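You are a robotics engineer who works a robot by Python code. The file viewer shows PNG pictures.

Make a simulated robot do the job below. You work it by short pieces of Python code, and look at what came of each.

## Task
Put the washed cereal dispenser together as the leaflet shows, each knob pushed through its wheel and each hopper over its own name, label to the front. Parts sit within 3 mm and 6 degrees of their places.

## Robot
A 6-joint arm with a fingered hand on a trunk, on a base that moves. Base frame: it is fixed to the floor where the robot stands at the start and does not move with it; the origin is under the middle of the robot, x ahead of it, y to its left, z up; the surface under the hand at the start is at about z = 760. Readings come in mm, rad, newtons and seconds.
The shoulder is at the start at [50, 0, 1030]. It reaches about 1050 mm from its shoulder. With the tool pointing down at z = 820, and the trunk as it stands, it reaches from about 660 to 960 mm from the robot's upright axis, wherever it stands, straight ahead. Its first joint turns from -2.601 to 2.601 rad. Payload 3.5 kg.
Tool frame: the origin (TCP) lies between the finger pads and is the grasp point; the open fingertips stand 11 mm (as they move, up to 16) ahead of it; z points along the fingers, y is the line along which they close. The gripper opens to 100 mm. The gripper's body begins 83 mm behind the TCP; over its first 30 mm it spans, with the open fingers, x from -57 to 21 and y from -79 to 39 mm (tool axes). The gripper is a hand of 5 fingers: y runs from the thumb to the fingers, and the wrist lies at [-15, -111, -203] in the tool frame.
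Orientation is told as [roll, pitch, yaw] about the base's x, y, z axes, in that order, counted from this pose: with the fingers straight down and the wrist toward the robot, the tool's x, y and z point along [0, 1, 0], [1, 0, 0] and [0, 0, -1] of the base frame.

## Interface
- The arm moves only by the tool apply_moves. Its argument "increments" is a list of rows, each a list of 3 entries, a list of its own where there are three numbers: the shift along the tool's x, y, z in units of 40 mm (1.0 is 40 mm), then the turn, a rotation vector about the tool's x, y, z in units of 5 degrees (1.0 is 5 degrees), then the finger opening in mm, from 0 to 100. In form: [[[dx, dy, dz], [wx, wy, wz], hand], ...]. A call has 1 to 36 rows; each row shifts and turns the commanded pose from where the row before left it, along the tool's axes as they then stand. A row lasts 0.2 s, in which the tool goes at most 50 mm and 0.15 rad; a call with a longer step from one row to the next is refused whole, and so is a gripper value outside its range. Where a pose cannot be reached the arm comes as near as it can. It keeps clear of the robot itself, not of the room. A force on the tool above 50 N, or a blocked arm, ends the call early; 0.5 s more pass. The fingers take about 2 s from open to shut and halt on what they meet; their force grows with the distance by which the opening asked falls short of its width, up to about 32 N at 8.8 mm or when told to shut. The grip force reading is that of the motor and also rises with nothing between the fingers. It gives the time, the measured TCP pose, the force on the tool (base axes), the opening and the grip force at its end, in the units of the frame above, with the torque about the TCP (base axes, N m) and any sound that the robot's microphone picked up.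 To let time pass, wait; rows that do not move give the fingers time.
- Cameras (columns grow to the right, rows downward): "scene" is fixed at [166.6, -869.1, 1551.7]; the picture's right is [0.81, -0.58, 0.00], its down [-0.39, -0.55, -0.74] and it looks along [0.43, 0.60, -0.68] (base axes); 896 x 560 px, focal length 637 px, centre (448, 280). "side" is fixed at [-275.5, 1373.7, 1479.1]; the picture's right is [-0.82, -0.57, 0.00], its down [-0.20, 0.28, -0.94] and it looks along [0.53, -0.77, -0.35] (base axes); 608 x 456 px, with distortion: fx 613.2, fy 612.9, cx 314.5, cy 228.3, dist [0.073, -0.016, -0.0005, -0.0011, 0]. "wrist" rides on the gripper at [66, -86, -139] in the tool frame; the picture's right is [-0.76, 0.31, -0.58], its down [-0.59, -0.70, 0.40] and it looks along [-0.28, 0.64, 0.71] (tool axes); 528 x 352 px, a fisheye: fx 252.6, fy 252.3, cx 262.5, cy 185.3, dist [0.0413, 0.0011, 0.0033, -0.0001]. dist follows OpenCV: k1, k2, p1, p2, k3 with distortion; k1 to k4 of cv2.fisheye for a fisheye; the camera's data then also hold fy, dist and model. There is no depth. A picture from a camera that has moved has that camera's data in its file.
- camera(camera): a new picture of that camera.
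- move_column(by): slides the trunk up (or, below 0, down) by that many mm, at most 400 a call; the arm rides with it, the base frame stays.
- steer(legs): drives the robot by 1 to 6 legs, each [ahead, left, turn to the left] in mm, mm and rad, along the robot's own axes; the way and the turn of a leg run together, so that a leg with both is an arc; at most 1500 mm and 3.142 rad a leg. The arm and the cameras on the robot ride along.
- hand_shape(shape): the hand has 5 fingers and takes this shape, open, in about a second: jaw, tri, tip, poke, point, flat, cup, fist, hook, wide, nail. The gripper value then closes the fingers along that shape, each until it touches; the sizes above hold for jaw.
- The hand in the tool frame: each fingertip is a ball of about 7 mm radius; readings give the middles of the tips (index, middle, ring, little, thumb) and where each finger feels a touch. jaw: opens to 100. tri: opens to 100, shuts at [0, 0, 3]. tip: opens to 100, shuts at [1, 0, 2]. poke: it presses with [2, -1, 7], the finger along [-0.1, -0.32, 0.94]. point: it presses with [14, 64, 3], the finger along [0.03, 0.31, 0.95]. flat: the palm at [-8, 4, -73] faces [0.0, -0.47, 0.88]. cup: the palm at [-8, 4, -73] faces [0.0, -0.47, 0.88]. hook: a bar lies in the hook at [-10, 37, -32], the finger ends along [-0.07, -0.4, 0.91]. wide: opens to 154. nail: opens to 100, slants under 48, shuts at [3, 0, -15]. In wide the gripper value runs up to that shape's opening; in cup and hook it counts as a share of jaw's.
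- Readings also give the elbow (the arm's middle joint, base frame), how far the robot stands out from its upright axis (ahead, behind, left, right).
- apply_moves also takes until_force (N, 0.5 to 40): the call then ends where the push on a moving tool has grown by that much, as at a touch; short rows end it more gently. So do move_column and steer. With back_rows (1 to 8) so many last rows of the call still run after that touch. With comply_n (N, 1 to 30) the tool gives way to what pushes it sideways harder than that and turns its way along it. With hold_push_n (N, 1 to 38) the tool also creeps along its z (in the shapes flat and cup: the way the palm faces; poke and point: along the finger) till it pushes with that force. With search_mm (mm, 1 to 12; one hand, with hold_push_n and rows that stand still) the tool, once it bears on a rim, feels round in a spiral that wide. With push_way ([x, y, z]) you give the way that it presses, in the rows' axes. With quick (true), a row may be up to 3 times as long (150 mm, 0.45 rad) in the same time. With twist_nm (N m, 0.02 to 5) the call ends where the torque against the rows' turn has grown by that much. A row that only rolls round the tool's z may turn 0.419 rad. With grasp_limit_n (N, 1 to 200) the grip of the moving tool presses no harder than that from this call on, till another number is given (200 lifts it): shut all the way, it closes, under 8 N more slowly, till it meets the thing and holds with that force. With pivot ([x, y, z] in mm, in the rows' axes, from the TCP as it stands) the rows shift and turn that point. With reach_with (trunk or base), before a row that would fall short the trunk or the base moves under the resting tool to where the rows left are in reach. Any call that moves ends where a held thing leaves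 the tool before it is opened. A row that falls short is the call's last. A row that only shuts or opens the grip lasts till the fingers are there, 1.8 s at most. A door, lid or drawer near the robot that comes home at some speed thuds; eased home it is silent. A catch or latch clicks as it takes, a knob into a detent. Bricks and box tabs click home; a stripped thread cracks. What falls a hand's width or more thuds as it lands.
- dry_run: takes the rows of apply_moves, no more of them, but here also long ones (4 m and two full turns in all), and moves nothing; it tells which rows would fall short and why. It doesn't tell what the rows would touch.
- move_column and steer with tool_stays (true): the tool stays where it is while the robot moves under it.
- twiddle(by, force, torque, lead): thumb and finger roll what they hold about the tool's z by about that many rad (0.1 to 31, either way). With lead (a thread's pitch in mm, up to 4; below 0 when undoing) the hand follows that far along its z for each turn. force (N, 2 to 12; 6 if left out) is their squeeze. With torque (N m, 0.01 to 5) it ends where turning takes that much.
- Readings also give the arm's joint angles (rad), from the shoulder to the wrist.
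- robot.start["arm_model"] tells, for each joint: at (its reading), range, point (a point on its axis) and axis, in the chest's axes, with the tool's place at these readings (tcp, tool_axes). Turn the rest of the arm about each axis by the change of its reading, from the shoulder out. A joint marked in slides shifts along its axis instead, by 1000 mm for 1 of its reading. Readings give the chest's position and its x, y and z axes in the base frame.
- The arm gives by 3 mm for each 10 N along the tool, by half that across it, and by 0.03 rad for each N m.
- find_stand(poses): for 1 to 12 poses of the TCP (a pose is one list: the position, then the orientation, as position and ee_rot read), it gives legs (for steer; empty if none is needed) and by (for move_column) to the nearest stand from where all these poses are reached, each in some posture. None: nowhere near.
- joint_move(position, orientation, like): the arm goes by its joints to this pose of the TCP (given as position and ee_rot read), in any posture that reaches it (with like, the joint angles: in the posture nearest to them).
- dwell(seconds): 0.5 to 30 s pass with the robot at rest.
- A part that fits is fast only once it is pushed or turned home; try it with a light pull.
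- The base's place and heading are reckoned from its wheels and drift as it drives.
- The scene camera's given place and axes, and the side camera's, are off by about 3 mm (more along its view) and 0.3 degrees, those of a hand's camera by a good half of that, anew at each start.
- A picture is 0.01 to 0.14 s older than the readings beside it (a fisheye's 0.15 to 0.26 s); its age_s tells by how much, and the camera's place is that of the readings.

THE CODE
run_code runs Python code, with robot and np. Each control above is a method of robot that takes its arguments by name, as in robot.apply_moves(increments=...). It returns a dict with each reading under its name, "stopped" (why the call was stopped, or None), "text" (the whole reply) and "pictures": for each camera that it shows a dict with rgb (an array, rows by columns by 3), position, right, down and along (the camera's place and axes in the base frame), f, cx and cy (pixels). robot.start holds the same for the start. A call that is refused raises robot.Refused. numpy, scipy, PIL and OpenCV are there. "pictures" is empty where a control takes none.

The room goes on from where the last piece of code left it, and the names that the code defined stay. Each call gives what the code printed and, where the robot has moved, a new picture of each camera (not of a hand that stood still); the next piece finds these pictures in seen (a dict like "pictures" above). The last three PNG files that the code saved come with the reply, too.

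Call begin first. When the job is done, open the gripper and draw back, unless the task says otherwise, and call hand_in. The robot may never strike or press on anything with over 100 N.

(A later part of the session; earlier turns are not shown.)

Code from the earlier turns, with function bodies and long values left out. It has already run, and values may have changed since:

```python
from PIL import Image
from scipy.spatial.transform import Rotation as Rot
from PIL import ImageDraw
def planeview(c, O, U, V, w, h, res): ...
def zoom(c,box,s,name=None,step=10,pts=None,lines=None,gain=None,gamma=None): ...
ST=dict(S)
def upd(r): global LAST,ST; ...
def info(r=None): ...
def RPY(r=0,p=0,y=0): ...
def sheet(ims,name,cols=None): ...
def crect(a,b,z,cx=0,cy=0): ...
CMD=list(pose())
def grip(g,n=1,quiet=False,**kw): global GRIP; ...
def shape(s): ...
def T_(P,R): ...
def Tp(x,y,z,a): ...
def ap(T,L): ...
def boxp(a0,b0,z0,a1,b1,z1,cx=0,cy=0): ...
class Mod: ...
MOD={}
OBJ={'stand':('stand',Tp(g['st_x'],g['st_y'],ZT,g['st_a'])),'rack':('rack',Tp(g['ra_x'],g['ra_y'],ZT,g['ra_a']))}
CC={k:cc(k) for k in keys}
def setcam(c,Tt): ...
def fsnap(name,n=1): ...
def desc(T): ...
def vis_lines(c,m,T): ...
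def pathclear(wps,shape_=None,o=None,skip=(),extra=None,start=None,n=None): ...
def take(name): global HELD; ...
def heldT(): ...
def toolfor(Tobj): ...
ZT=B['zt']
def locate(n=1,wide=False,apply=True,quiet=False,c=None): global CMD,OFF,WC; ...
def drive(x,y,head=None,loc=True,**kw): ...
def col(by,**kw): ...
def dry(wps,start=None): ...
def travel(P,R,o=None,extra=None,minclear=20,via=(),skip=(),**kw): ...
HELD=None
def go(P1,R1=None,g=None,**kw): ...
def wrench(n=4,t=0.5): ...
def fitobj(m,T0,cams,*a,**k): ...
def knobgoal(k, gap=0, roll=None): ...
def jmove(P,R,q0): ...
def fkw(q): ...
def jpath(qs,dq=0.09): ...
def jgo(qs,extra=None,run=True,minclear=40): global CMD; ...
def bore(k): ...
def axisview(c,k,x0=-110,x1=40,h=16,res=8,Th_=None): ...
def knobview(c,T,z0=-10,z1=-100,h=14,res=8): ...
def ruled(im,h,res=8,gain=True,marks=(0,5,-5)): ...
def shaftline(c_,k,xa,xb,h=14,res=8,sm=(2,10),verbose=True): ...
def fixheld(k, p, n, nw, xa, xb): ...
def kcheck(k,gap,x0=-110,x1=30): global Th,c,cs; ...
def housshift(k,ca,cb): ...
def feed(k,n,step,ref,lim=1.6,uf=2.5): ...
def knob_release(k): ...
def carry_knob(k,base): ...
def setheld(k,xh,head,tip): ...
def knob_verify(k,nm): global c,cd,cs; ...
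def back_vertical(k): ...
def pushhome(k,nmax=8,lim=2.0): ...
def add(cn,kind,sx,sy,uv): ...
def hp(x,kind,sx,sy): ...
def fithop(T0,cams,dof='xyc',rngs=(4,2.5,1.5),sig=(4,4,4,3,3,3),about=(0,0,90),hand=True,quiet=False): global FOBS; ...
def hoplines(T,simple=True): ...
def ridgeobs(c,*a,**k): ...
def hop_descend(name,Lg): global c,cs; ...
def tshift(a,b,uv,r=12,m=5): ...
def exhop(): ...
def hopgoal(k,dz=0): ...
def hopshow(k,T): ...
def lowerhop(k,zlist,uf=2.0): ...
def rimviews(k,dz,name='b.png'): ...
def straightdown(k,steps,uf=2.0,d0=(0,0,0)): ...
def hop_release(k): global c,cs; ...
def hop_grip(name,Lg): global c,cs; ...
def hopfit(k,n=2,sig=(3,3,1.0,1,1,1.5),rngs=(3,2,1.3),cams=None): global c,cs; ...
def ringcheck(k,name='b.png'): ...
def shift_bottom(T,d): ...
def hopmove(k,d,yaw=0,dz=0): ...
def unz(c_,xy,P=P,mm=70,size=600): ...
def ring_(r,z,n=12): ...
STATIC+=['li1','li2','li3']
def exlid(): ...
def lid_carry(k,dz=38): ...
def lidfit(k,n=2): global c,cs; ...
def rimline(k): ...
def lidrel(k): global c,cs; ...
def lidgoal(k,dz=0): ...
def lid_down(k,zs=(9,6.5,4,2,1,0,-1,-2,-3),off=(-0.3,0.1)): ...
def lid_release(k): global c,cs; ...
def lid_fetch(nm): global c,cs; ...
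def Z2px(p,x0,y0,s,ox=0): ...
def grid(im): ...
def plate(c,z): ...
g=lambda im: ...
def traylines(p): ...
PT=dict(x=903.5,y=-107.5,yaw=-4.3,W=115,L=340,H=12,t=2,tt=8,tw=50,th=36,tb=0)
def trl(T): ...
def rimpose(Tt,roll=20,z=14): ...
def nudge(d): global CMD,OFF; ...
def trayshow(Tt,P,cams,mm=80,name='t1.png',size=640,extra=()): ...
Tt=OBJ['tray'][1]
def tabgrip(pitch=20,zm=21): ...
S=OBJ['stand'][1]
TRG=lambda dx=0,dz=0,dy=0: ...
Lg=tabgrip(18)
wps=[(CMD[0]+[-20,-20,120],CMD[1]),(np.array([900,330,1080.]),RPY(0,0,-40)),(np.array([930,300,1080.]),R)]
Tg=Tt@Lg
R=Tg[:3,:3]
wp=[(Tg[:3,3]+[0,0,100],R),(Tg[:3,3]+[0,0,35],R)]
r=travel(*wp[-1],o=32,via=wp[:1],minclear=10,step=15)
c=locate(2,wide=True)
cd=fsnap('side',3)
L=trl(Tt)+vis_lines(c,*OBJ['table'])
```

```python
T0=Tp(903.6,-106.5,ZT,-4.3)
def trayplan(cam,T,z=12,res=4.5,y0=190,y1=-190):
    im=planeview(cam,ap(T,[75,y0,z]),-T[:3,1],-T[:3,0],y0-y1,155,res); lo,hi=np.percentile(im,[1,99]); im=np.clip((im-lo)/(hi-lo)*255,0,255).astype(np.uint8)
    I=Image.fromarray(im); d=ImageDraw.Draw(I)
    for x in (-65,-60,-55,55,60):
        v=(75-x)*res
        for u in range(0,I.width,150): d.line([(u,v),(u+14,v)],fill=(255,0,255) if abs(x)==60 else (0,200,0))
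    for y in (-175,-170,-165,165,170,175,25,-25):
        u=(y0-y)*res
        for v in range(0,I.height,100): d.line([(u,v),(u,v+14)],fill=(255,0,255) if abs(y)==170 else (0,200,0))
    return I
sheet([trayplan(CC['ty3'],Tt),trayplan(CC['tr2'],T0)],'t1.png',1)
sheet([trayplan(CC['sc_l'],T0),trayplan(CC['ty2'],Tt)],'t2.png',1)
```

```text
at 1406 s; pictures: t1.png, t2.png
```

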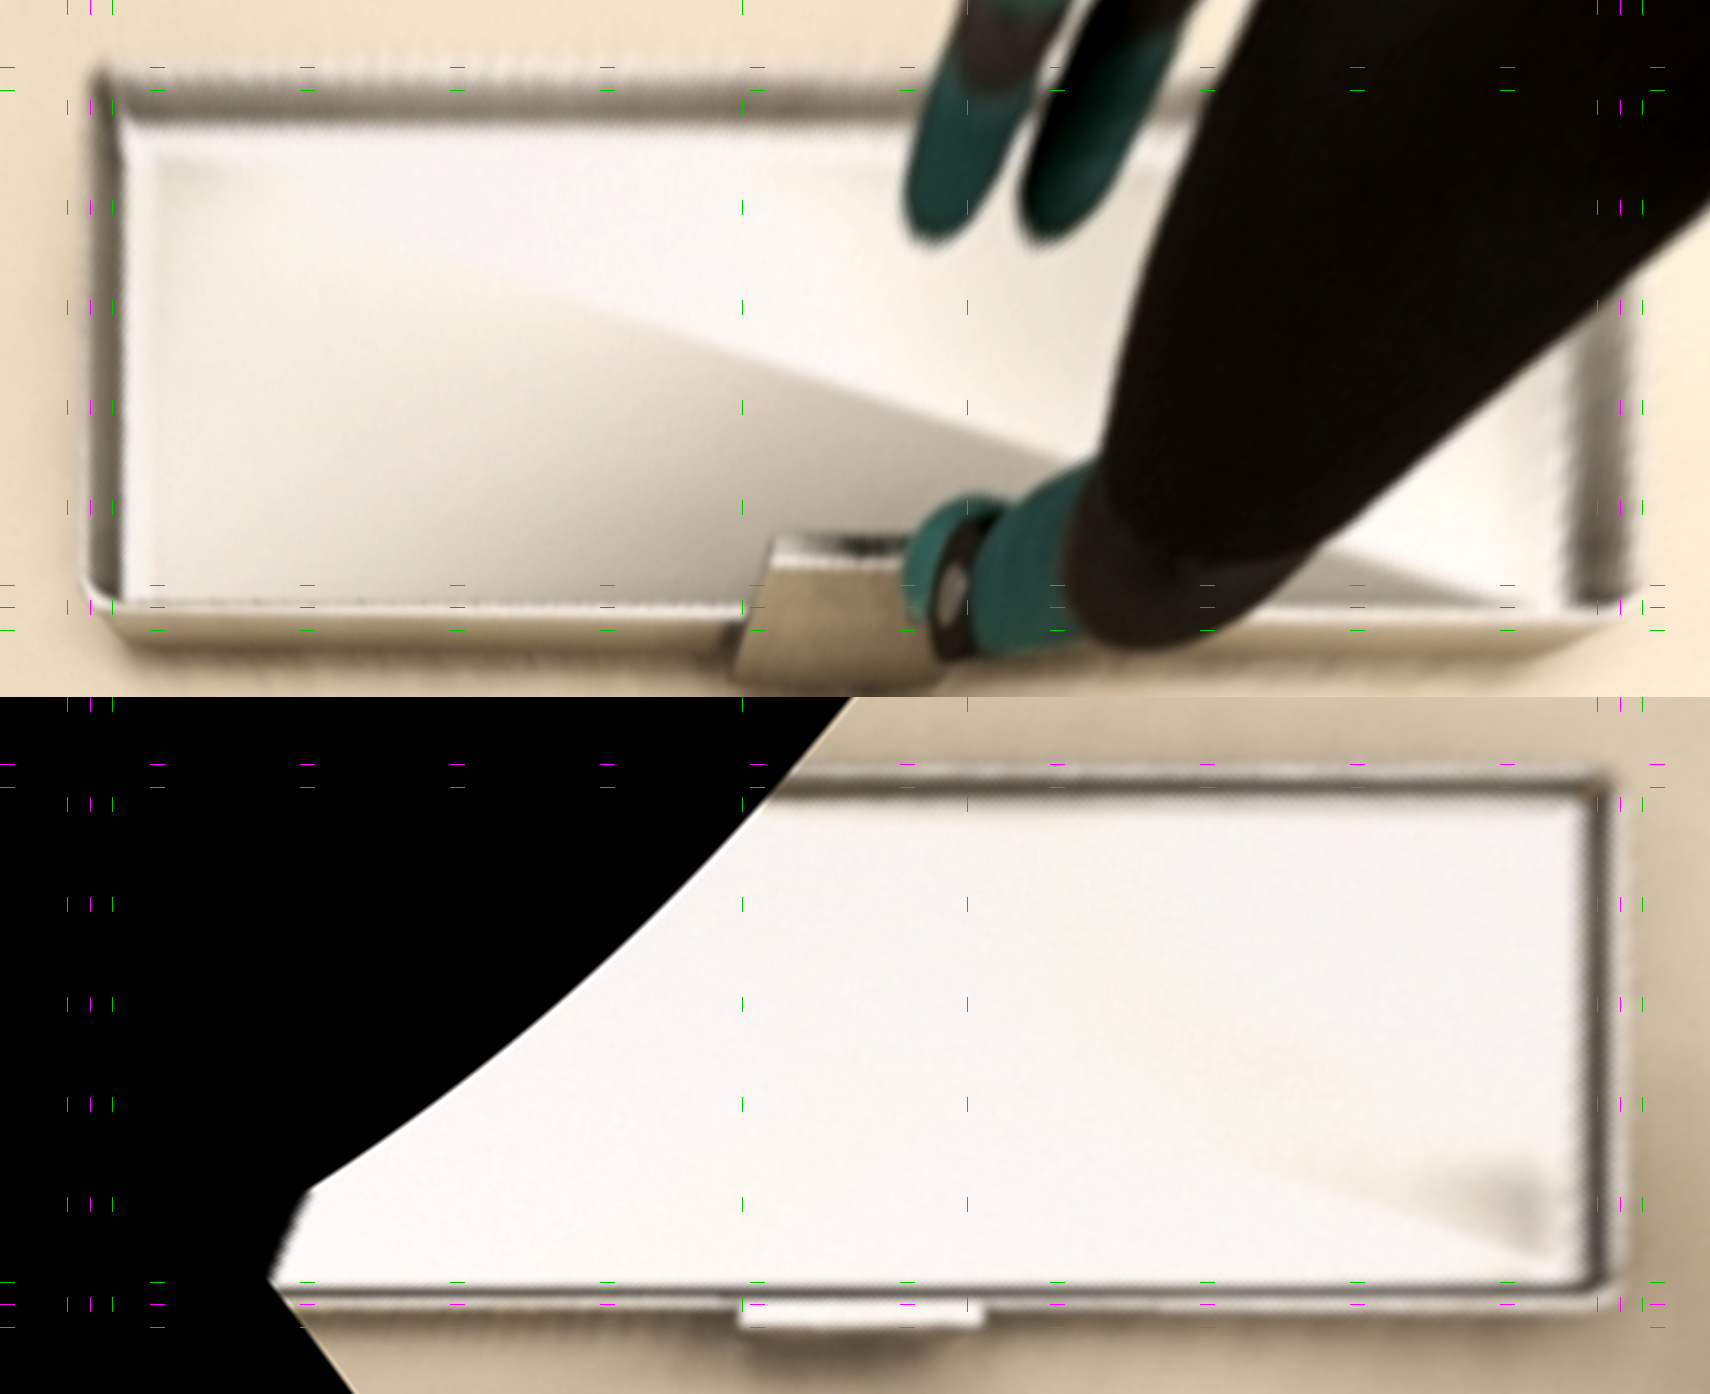

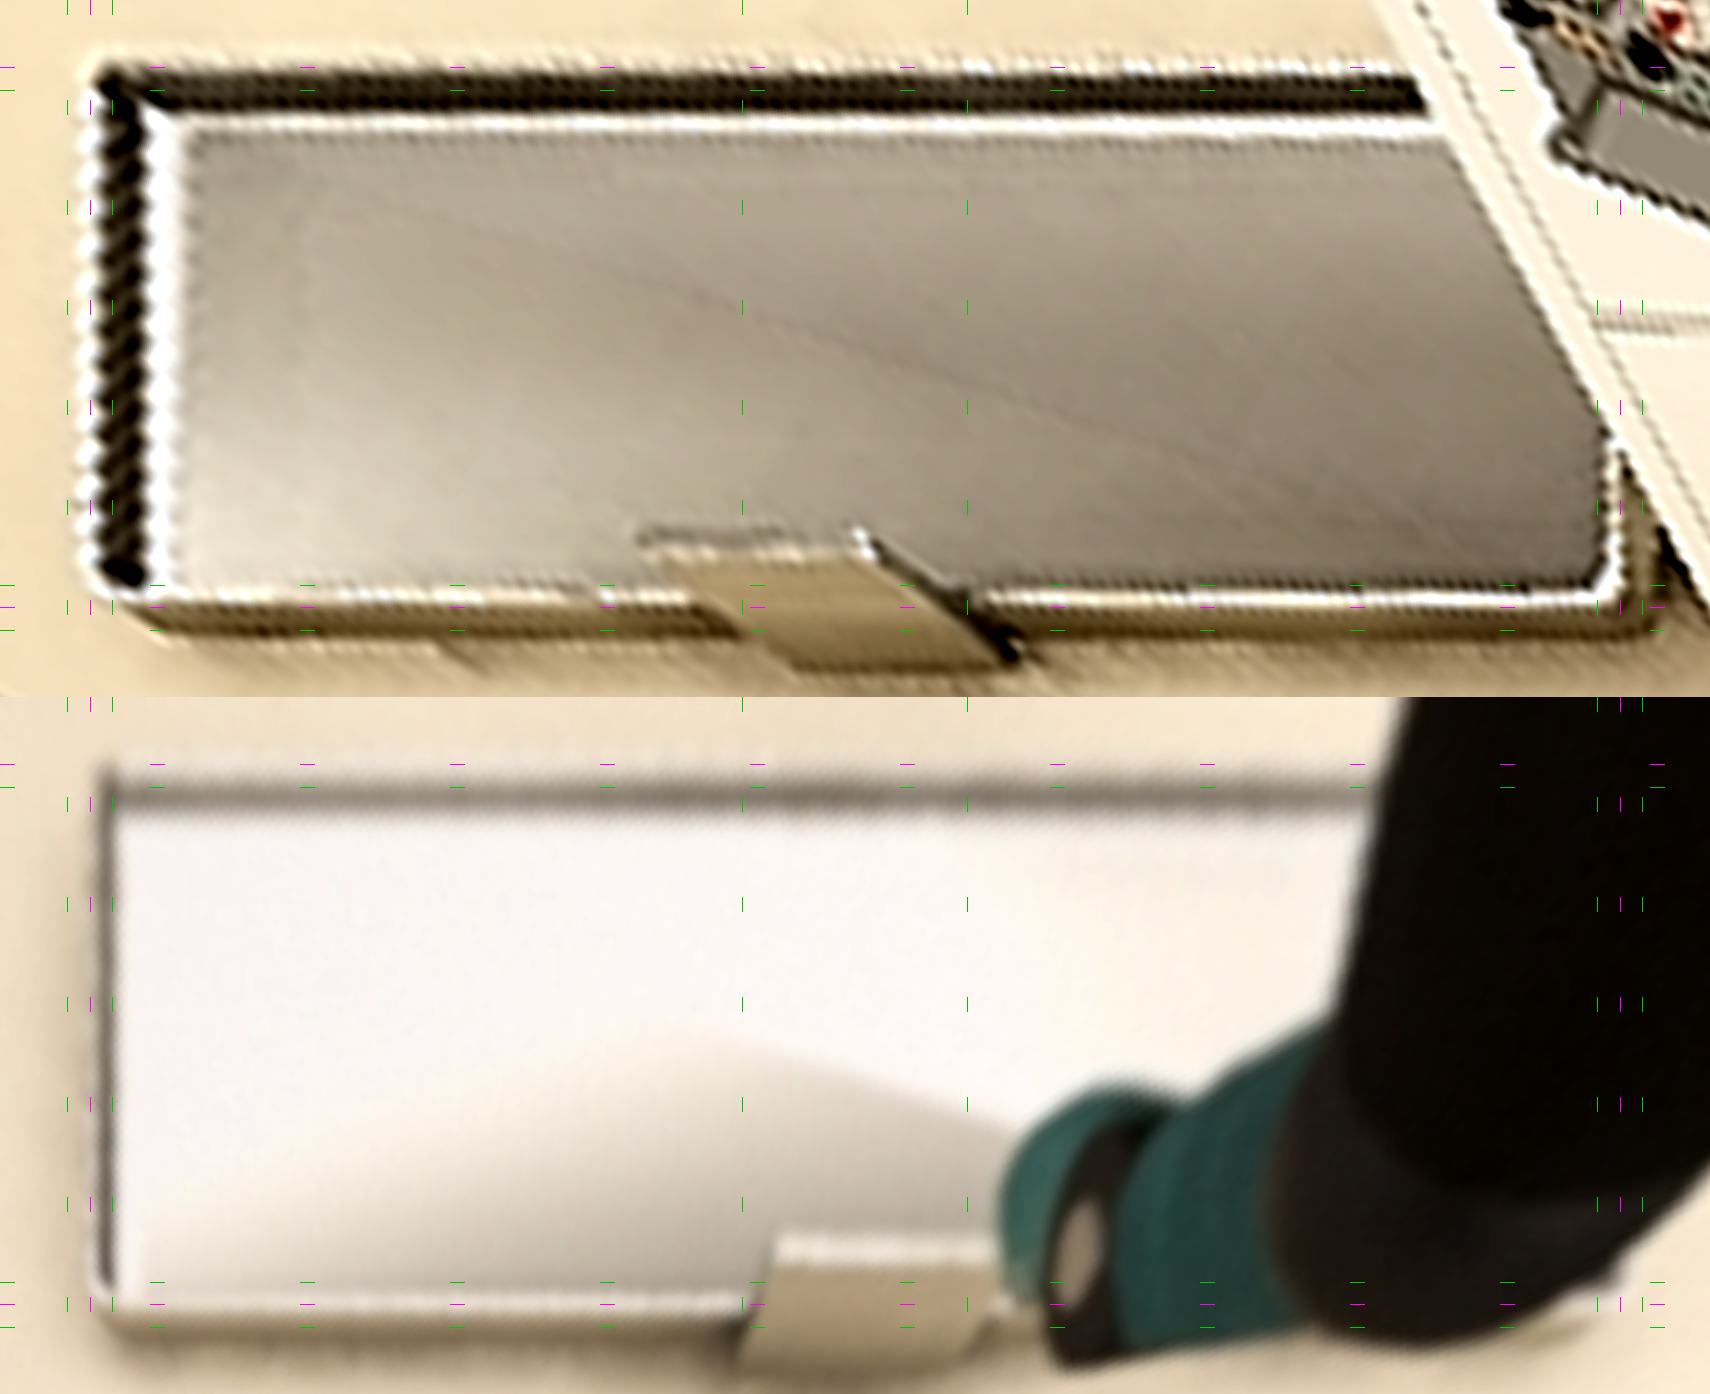

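```python
TRW,TRL,TRH=120,340,12
PT.update(W=120,tt=6,th=32,H=12)
MOD['tray']=Mod([crect(TRW,TRL,TRH),crect(TRW,TRL,0.3)],[boxp(TRW,TRL,0,TRW,TRL,TRH),boxp(6,50,0,6,50,32,-63,0)])
STATIC.remove('tray')
Tt=Tt@Tp(-1.3,0,0,-0.1); OBJ['tray']=('tray',Tt)
def tabgrip(pitch=18,zm=20):
    R=Rot.from_euler('y',-pitch,degrees=True).as_matrix()@RPY(0,0,0)
    return T_(np.array([-63,0,zm])-R@np.array([0,-0.8,3.5]),R)
TRG=lambda dx=0,dz=0,dy=0: S@Tp(-25+dx,dy,13.8+dz,0)
Lg=tabgrip(18); Tg=Tt@Lg; R=Tg[:3,:3]
r=go(Tg[:3,3]+[0,0,22],R,step=6,until_force=2.5,quiet=True); print(r['stopped'])
r=go(Tg[:3,3]+[0,0,1],R,step=4,until_force=2.5); 
c=locate(2,apply=False); cd=fsnap('side',3); CC['ty4']=c
print('tips in tray frame',ap(np.linalg.inv(Tt)@T_(*CMD),np.array(ST['fingertips'])[[0,1,4]]).round(1))
cc=setcam(c,T_(*CMD))
trayshow(Tt,[-60,0,20],[cc,cd],mm=60,size=800)
trayplan(cc,Tt).save('t2.png')
```

```text
None
stop None | p [841.8, 185.2, 786.4] rpy [  0.5 -17.9  -0.1] | F [-0.2, -0.6, 0.1] T [0.01, 0.01, 0.01] | open 32.5 gf 0.1 | q [0.239, 1.415, 0.0, 0.262, 0.387, -0.499, -0.463] | t 1408.2
    err [0.92 0.87 1.37 0.49 0.12 0.03]
locate n 39 med 0.04 corr [0.33 0.53 0.85 0.4  0.08 0.08] sd [1.09 0.8  0.53]
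tips in tray frame [[-41.3   9.7  27.6]
 [-40.1  -9.4  27.5]
 [-85.3   0.1  14.1]]
at 1409 s; pictures: scene, wrist, side, t1.png, t2.png
```

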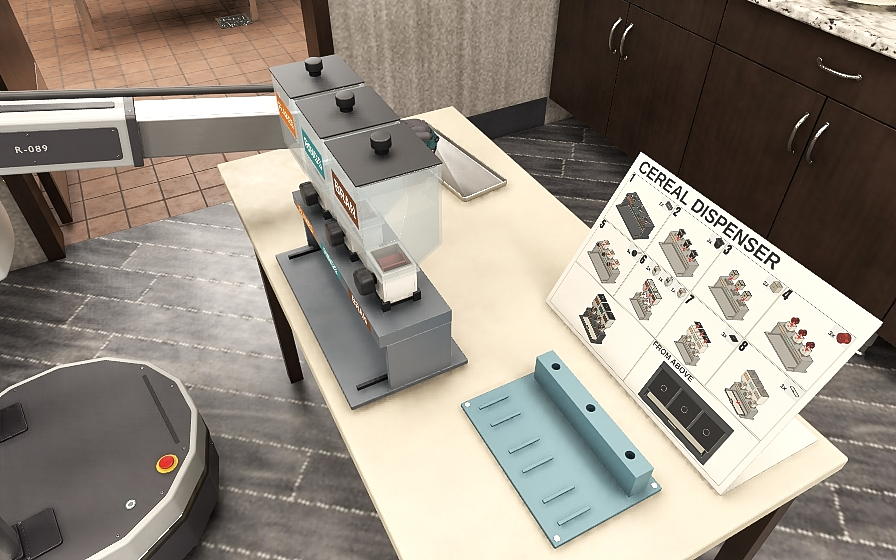

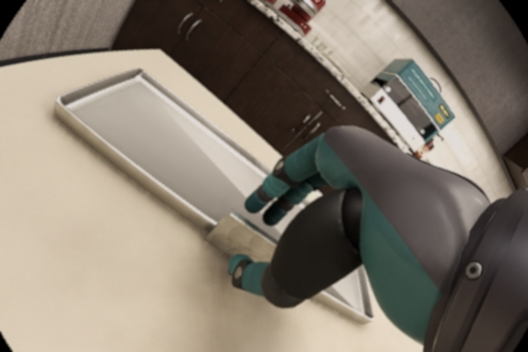

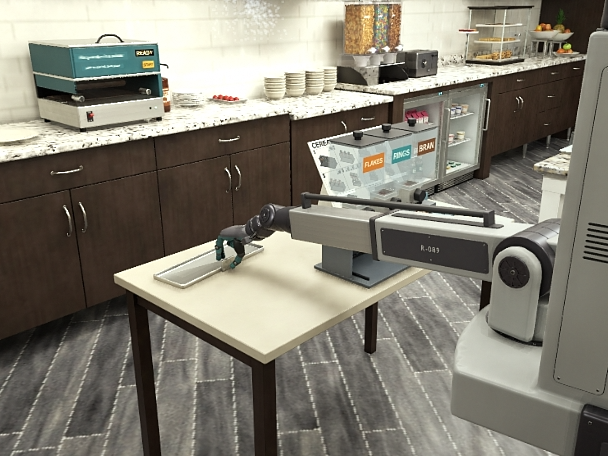

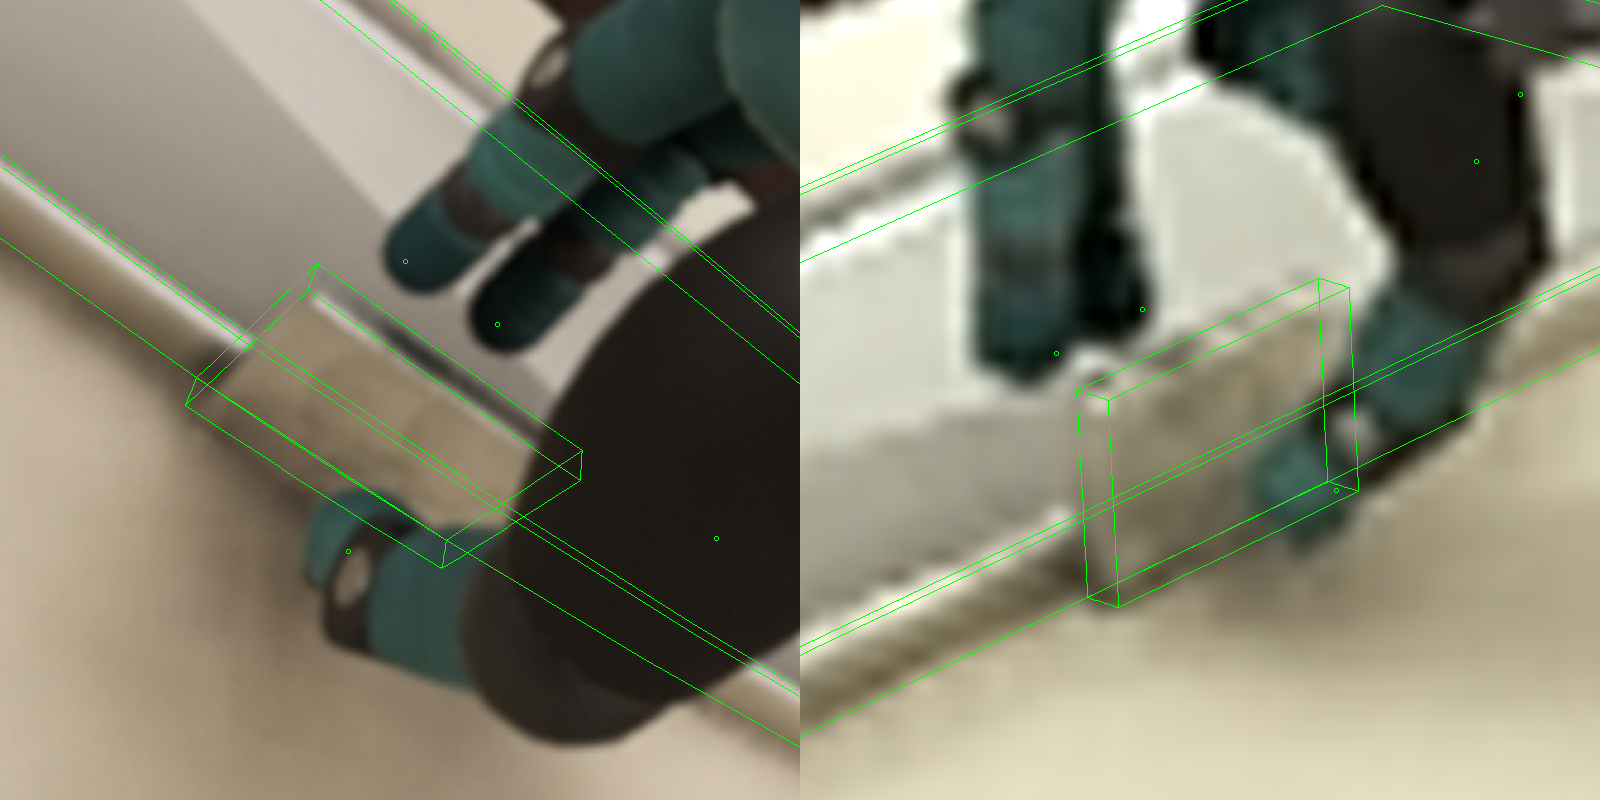

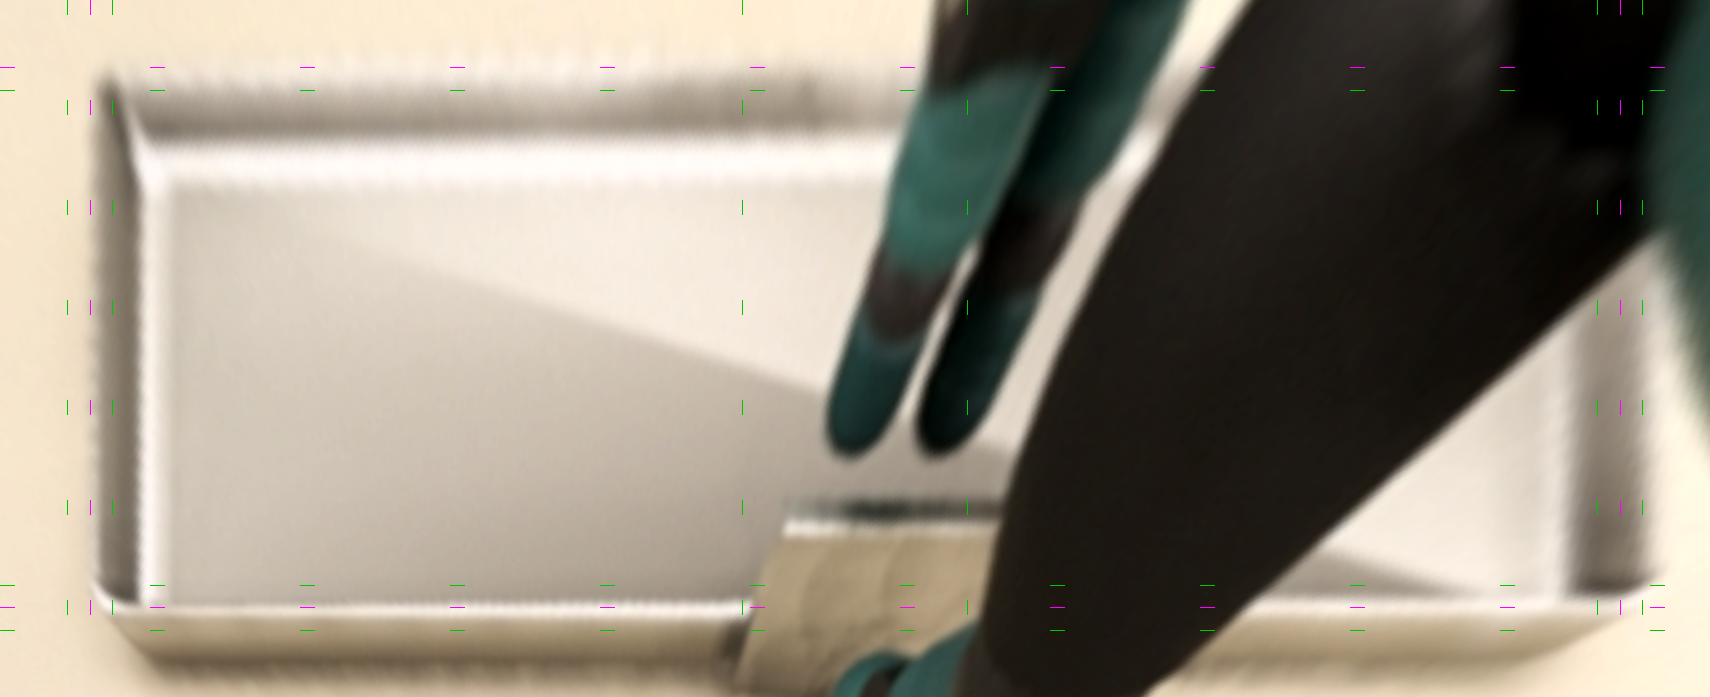

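```python
r=go(Tg[:3,3]+[-0.5,-1,-1.2],R,step=2,until_force=2.5,quiet=True); print(r['stopped'])
W0=wrench(); print(W0)
r=grip(0,n=8,grasp_limit_n=22)
print(wrench())
take('tray')
for dz in (2,2,3):
    r=go(CMD[0]+[0,0,dz],step=1.5,quiet=True); F,Tq=wrench(3); print(F.round(1),Tq.round(2),r['touch'],r['opening'])
c=locate(2); cd=fsnap('side',3); cs=fsnap('scene',3)
trayshow(heldT(),[0,0,10],[c,cd,cs],mm=190,size=640)
```

```text
None
(array([ 0.08, -0.  , -0.05]), array([ 0.01,  0.01, -0.01]))
stop None | p [842.1, 184.8, 784.6] rpy [  0.5 -17.9   0.2] | F [0.0, 0.2, -0.4] T [-0.04, 0.07, 0.06] | open 4.3 gf 21.8 | q [0.241, 1.414, 0.0, 0.262, 0.393, -0.503, -0.471] | t 1416.2
    touch: [[6.7, 3.8, -5.4], [-8.0, 0.8, 2.8], -, -, [0.0, -5.4, 3.4]]
   tips [[7.2, 8.2, 2.1], [-8.7, 4.6, 4.2], [-22.6, -18.9, -53.5], [-31.2, -16.9, -62.1], [1.4, -9.7, 1.0]]
(array([ 0.17, -0.35, -0.15]), array([-0.  ,  0.07,  0.03]))
[-1.  -0.2 -2. ] [0.01 0.08 0.04] [[8.5, 3.7, -4.5], [-7.8, 1.1, 3.0], None, None, [-0.5, -5.4, 3.7]] 4.9
[-0.1  0.  -2.5] [0.   0.14 0.03] [[9.4, 5.4, -4.7], [-8.0, -0.1, 3.1], None, None, [-0.7, -5.7, 2.3]] 5.5
[-0.3 -0.4 -2.8] [ 0.    0.17 -0.02] [[8.4, 6.5, -8.9], [-7.9, -0.7, 1.9], None, None, [0.0, -5.6, 4.3]] 2.9
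locate n 41 med 0.06 corr [-0.55  0.32  0.17  0.4   0.33  0.14] sd [1.08 0.79 0.52]
at 1425 s; pictures: scene, wrist, side, t1.png
```

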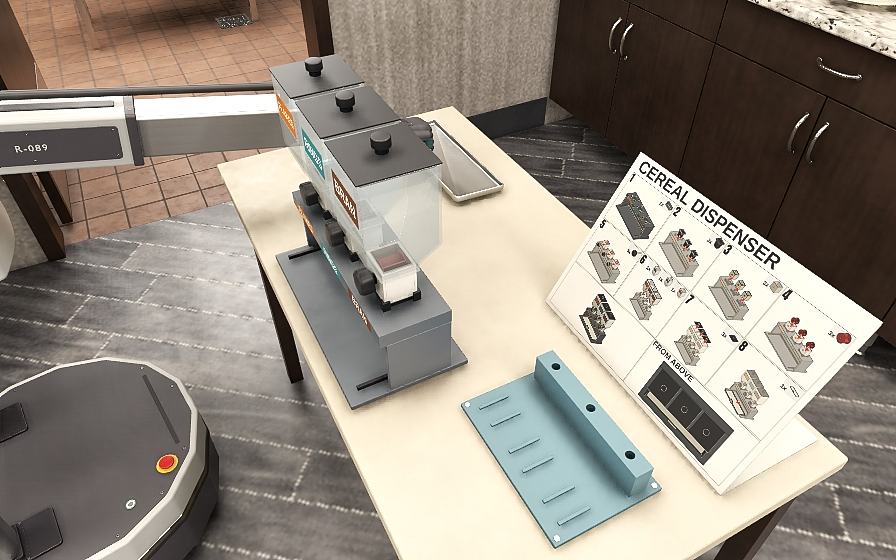

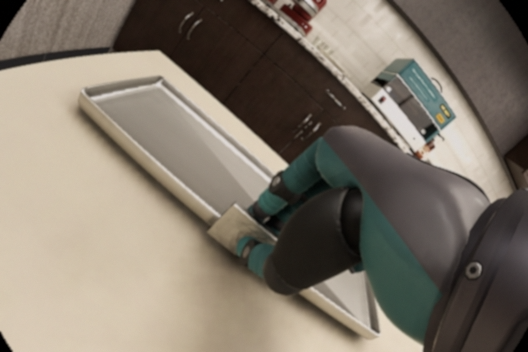

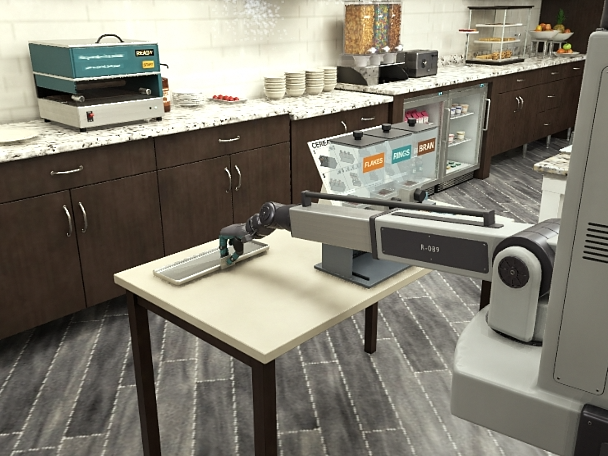

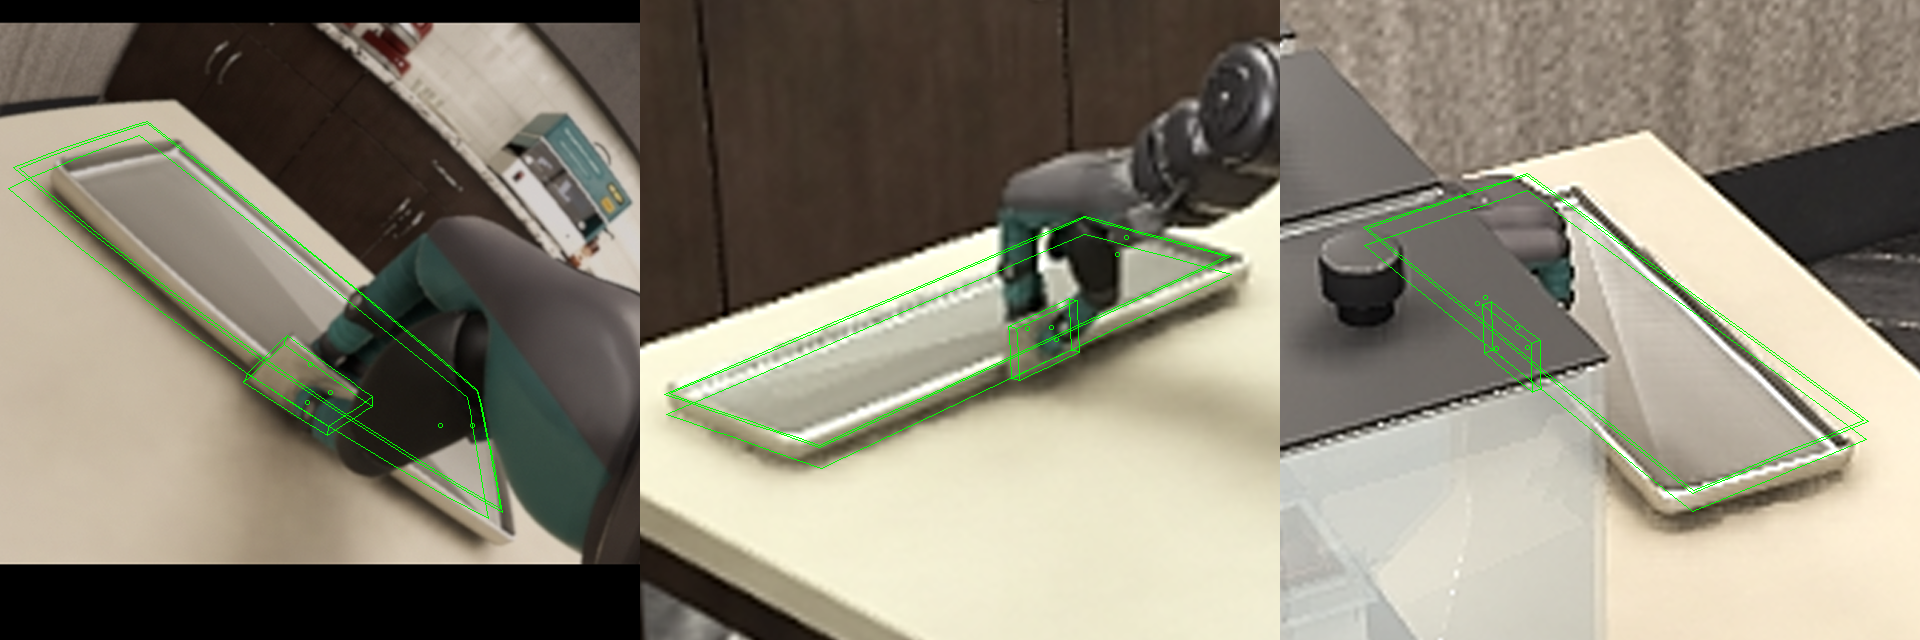

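```python
PIV=np.array([-63,0,20.])
def rotab(T,a=0,b=0,cz=0,d=(0,0,0)):
    R_=Rot.from_euler('xyz',[a,b,cz],degrees=True).as_matrix(); return T@T_(PIV-R_@PIV+np.array(d,float),R_)
def trayfit(cams,T0=None,rngs=(4,3,2,1.2),sig=(2,2,2,3,3,3)):
    T=fitobj('tray',heldT() if T0 is None else T0,cams,'xyzabc',rngs=rngs,sig=sig,about=PIV); HELD[2]=np.linalg.inv(T_(*CMD))@T
    print('tray',desc(T),'corner z',(ap(T,crect(120,340,0)[:4])[:,2]-ZT).round(1)); return T
H0=HELD[2].copy()
T=trayfit([c,cd,cs],rotab(heldT(),0,2,-8),rngs=(6,4,3,2,1.2))
trayshow(T,[0,0,10],[c,cd,cs],mm=190,size=640)
```

```text
fit tray d [ 2.61 -0.3   2.78 -1.07  1.4   0.85] sd [0.77 0.73 0.71 0.12 0.26 0.24] [(23, 0.16), (50, 0.37), (51, 0.3)]
tray [905.36 177.24 766.46  -0.91   3.63  -7.58] corner z [12.5  4.9 -0.5  7.1]
at 1425 s; pictures: t1.png
```

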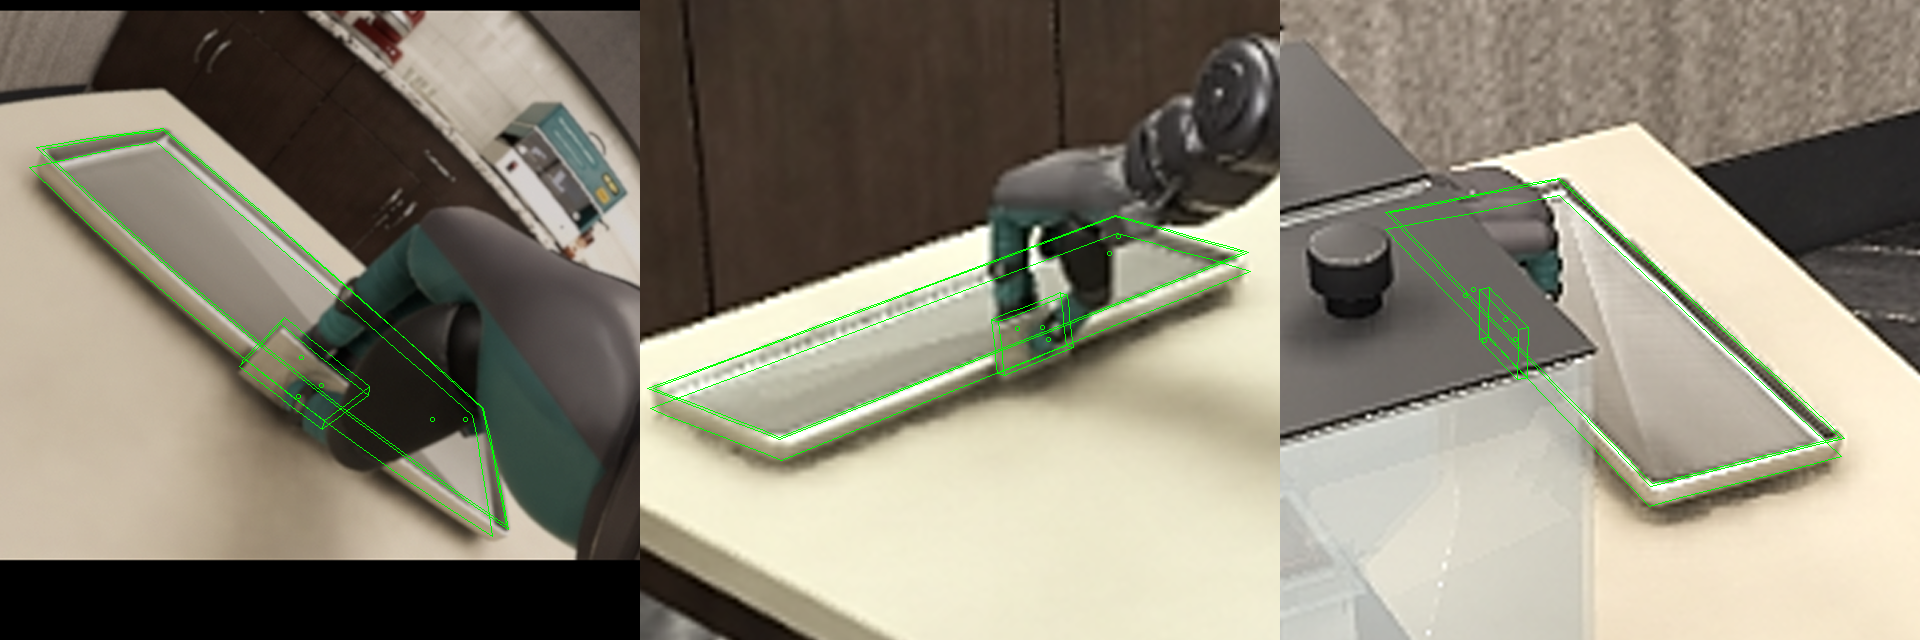

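```python
r=go(CMD[0]+[0,0,12],step=2,quiet=True); F,Tq=wrench(3); print(F.round(1),Tq.round(2),r['touch'],r['opening'],r['gripper_force'])
c=locate(2); cd=fsnap('side',3); cs=fsnap('scene',3); T=trayfit([c,cd,cs],rngs=(6,4,3,2,1.2)); ca=c
r=upd(robot.dwell(seconds=8)); print(r['touch'],r['opening'],r['wrist_force'],r['wrist_torque'])
c=locate(2); cd=fsnap('side',3); cs=fsnap('scene',3); T=trayfit([c,cd,cs])
trayshow(T,[0,0,10],[c,cd,cs],mm=190,size=640)
sheet([zoom(ca,(190,170,320,300),6,step=0,gamma=0.7),zoom(c,(190,170,320,300),6,step=0,gamma=0.7)],'t2.png',2)
```

```text
[ 0.2 -0.2 -2.9] [ 0.03  0.19 -0.01] [[8.5, 6.9, -8.9], [-8.5, -0.5, 1.4], None, None, [-0.3, -5.8, 3.8]] 5.3 21.9
locate n 41 med 0.04 corr [ 0.57  0.02  0.08  0.    0.01 -0.01] sd [1.07 0.78 0.53]
fit tray d [-0.21 -0.2  -0.01 -0.54  1.07 -1.26] sd [0.76 0.72 0.7  0.13 0.27 0.24] [(24, 0.44), (54, 0.38), (49, 0.36)]
tray [905.05 175.49 777.47  -1.6    4.62  -8.9 ] corner z [26.6 16.9  7.4 17.1]
[[9.3, 7.3, -9.5], [-8.3, 0.1, 2.1], None, None, [-0.1, -5.8, 4.1]] 5.4 [-0.3, 0.5, -1.8] [0.04, 0.17, -0.02]
locate n 41 med 0.06 corr [ 0.02 -0.04  0.03  0.01  0.    0.  ] sd [1.07 0.78 0.53]
fit tray d [-0.18 -0.02  0.14 -0.41  0.2   0.24] sd [0.76 0.73 0.71 0.13 0.28 0.24] [(22, 0.36), (53, 0.35), (50, 0.34)]
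tray [904.85 175.51 777.51  -2.03   4.76  -8.69] corner z [28.  18.1  6.1 16. ]
at 1437 s; pictures: scene, wrist, side, t1.png, t2.png
```

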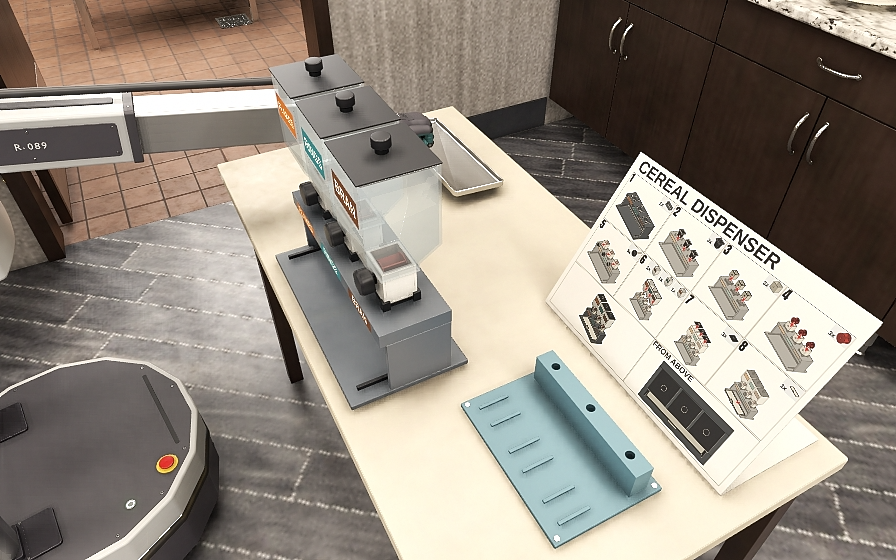

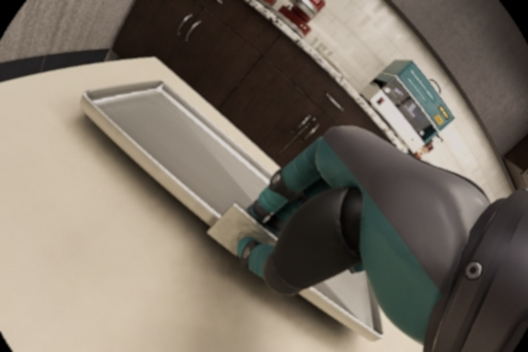

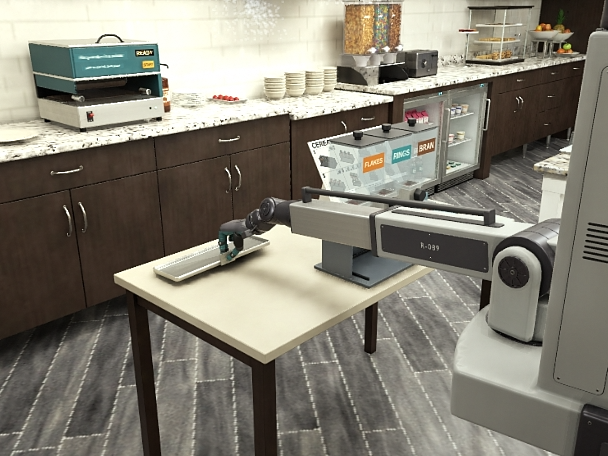

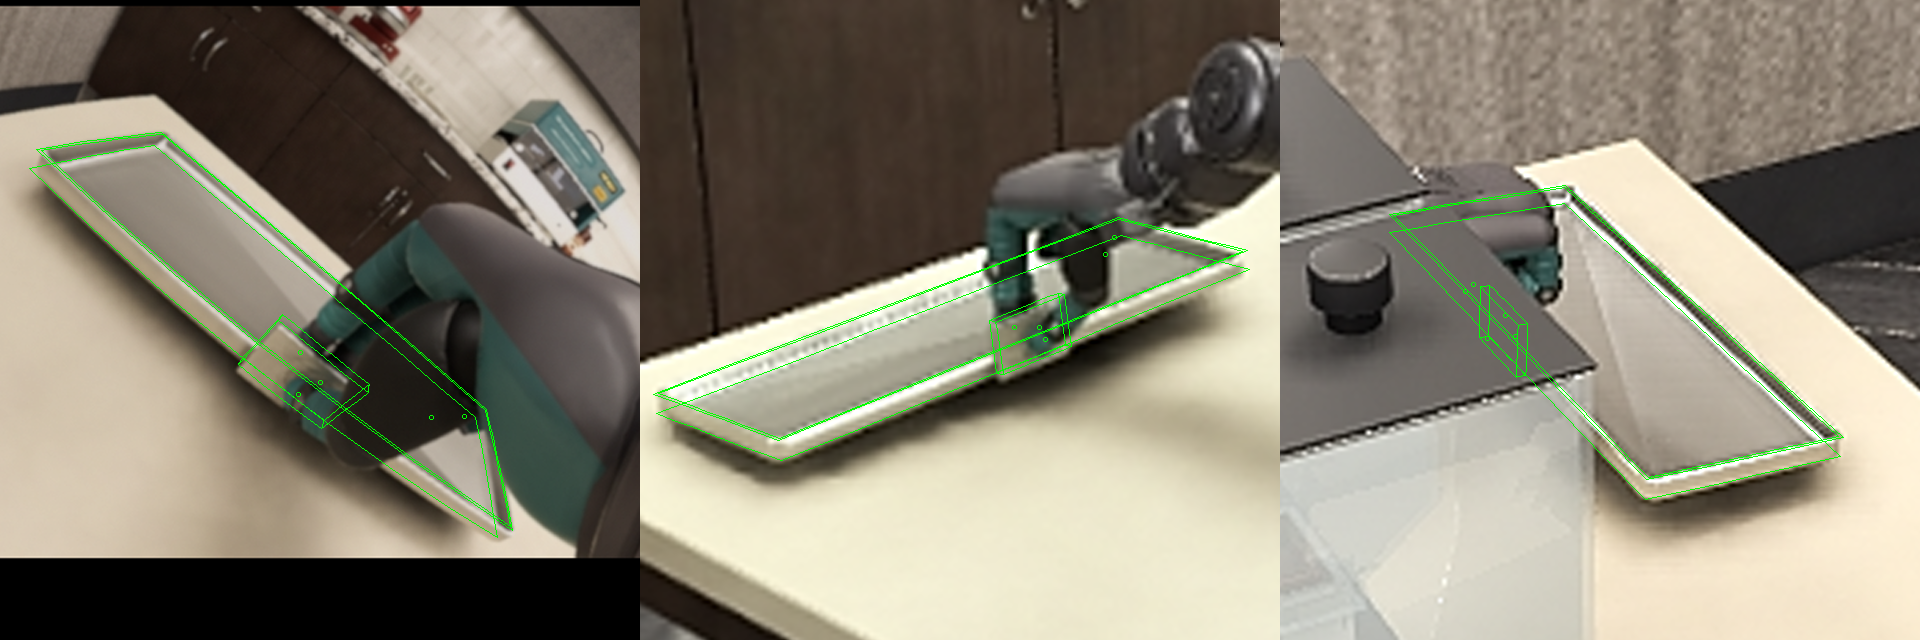

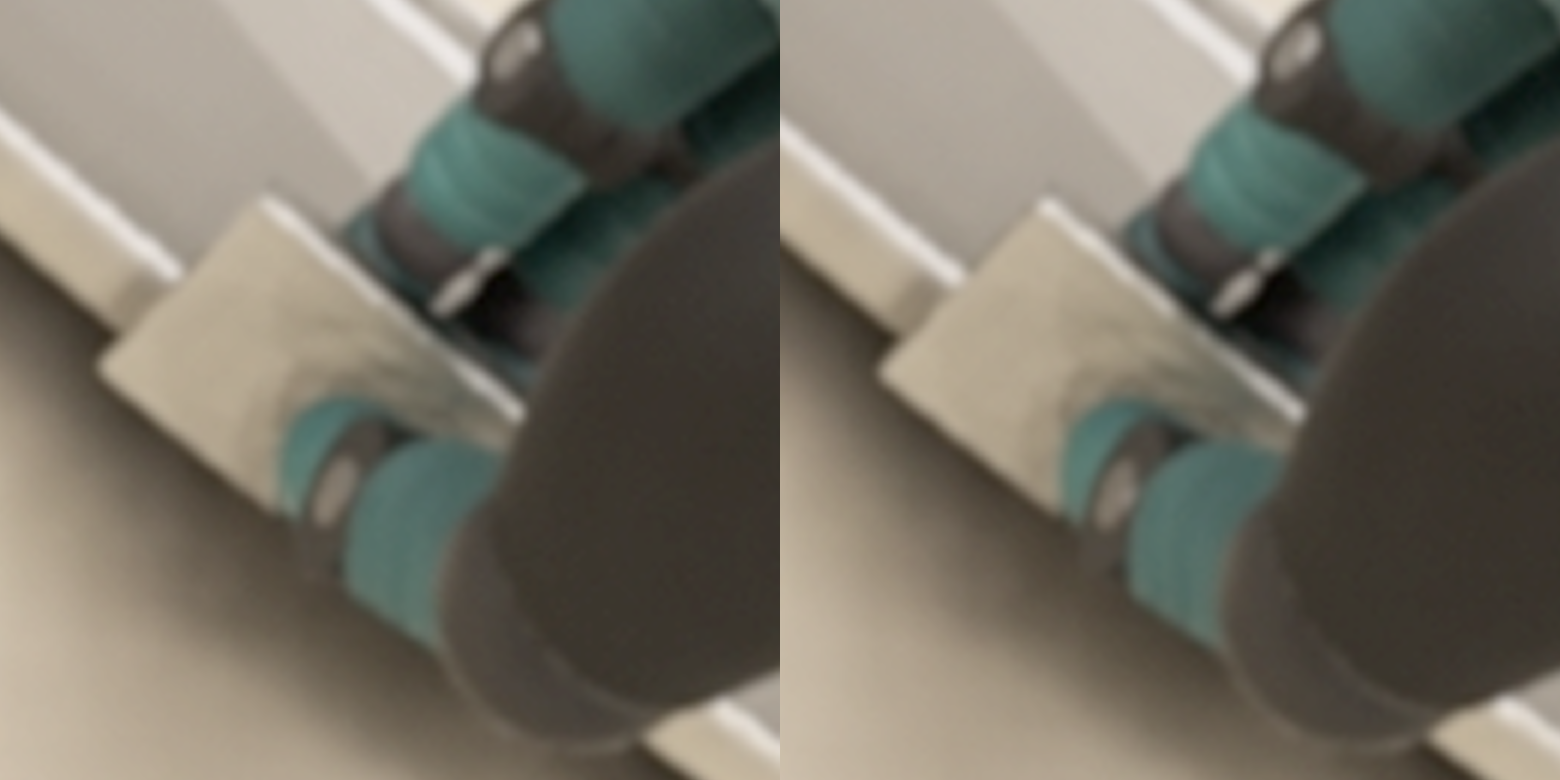

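```python
r=grip(0,n=3,grasp_limit_n=28)
def extray():
    return np.array([np.r_[ap(HELD[2],[x,y,6]),6] for x in np.linspace(-54,54,7) for y in np.linspace(-164,164,21)])
def tmove(Ts,step=10,minclear=15,skip=('table',),**kw):
    wps=[toolfor(T) for T in Ts]
    w=pathclear(wps,o=8,extra=extray(),skip=list(skip)); d=dry(wps); print(w,d)
    assert w[0]>minclear and 'every row' in d
    kw.setdefault('tol',10)
    r=go(*wps[-1],via=wps[:-1],step=step,quiet=True,**kw); info(r); return r
def tsee(n=2,show_=True,**kw):
    global c,cd,cs
    c=locate(n); cd=fsnap('side',3); cs=fsnap('scene',3); T=trayfit([c,cd,cs],**kw)
    if show_: trayshow(T,[0,0,10],[c,cd,cs],mm=190,size=640)
    return T
r=go(CMD[0]+[0,0,15],step=4,quiet=True)
r=tmove([Tp(900,190,ZT+35,-8)],step=4)
T=tsee(rngs=(6,4,3,2,1.2),show_=False)
r=tmove([Tp(850,270,ZT+35,-8),Tp(705,285,ZT+35,-8)],step=10)
T=tsee()
```

```text
stop None | p [840.6, 184.2, 802.0] rpy [  0.5 -17.7   0.1] | F [-0.1, -0.1, -3.9] T [0.02, 0.18, -0.02] | open 5.2 gf 28.5 | q [0.241, 1.44, 0.0, 0.26, 0.372, -0.529, -0.447] | t 1437.9
    touch: [[8.9, 6.2, -8.5], [-8.0, 0.1, 2.6], -, -, [-0.6, -6.6, 4.0]]
   tips [[8.8, 6.9, 3.0], [-9.0, 3.6, 4.6], [-23.1, -19.4, -54.6], [-31.2, -16.9, -62.1], [-0.2, -9.1, 1.9]]
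(84.8, 'stand', [-15, -111, -203], array([835., 198., 815.])) every row is in reach
stop None | p [832.8, 196.6, 816.0] rpy [  1.5 -23.    0.5] | F [-0.4, 0.0, -2.7] T [0.03, 0.14, -0.01] | open 5.3 gf 27.9 | q [0.237, 1.431, 0.0, 0.239, 0.511, -0.452, -0.564] | t 1440.3
    touch: [[8.3, 6.1, -7.3], [-7.9, 0.0, 1.9], -, -, [-0.9, -6.0, 4.0]]
locate n 11 med 0.05 corr [-0.18 -0.93  0.83 -0.24 -0.24  0.19] sd [1.19 0.89 0.62]
fit tray d [-0.42  0.49 -1.2  -0.42 -1.6  -0.28] sd [0.72 0.66 0.61 0.12 0.3  0.25] [(24, 0.07), (55, 0.25), (51, 0.44)]
tray [899.99 189.25 797.21  -0.4   -1.92  -8.08] corner z [35.9 40.  37.6 33.6]
(74.7, 'stand', [-163, -15, 3], array([640., 293., 816.])) every row is in reach
stop None | p [639.6, 291.5, 814.2] rpy [  2.2 -20.9   0.2] | F [-0.4, 0.5, -2.0] T [0.05, 0.19, -0.01] | open 5.0 gf 27.9 | q [0.136, 1.386, 0.0, 0.038, 0.339, -0.401, -0.351] | t 1446.9
    touch: [[8.8, 6.7, -7.1], [-7.8, 0.3, 1.5], -, -, [-1.0, -6.2, 3.5]]
locate n 34 med 0.2 corr [ 0.18  0.39 -1.69 -0.09  0.2  -0.08] sd [1.17 0.62 0.6 ]
fit tray d [-0.46  0.22 -0.66  0.23  0.26 -1.6 ] sd [0.85 0.67 0.67 0.13 0.27 0.31] [(30, 0.19), (55, 0.39), (14, 0.15)]
tray [704.27 283.83 792.57   0.08   0.48  -9.68] corner z [32.4 31.4 31.8 32.8]
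at 1447 s; pictures: scene, wrist, side, t1.png
```

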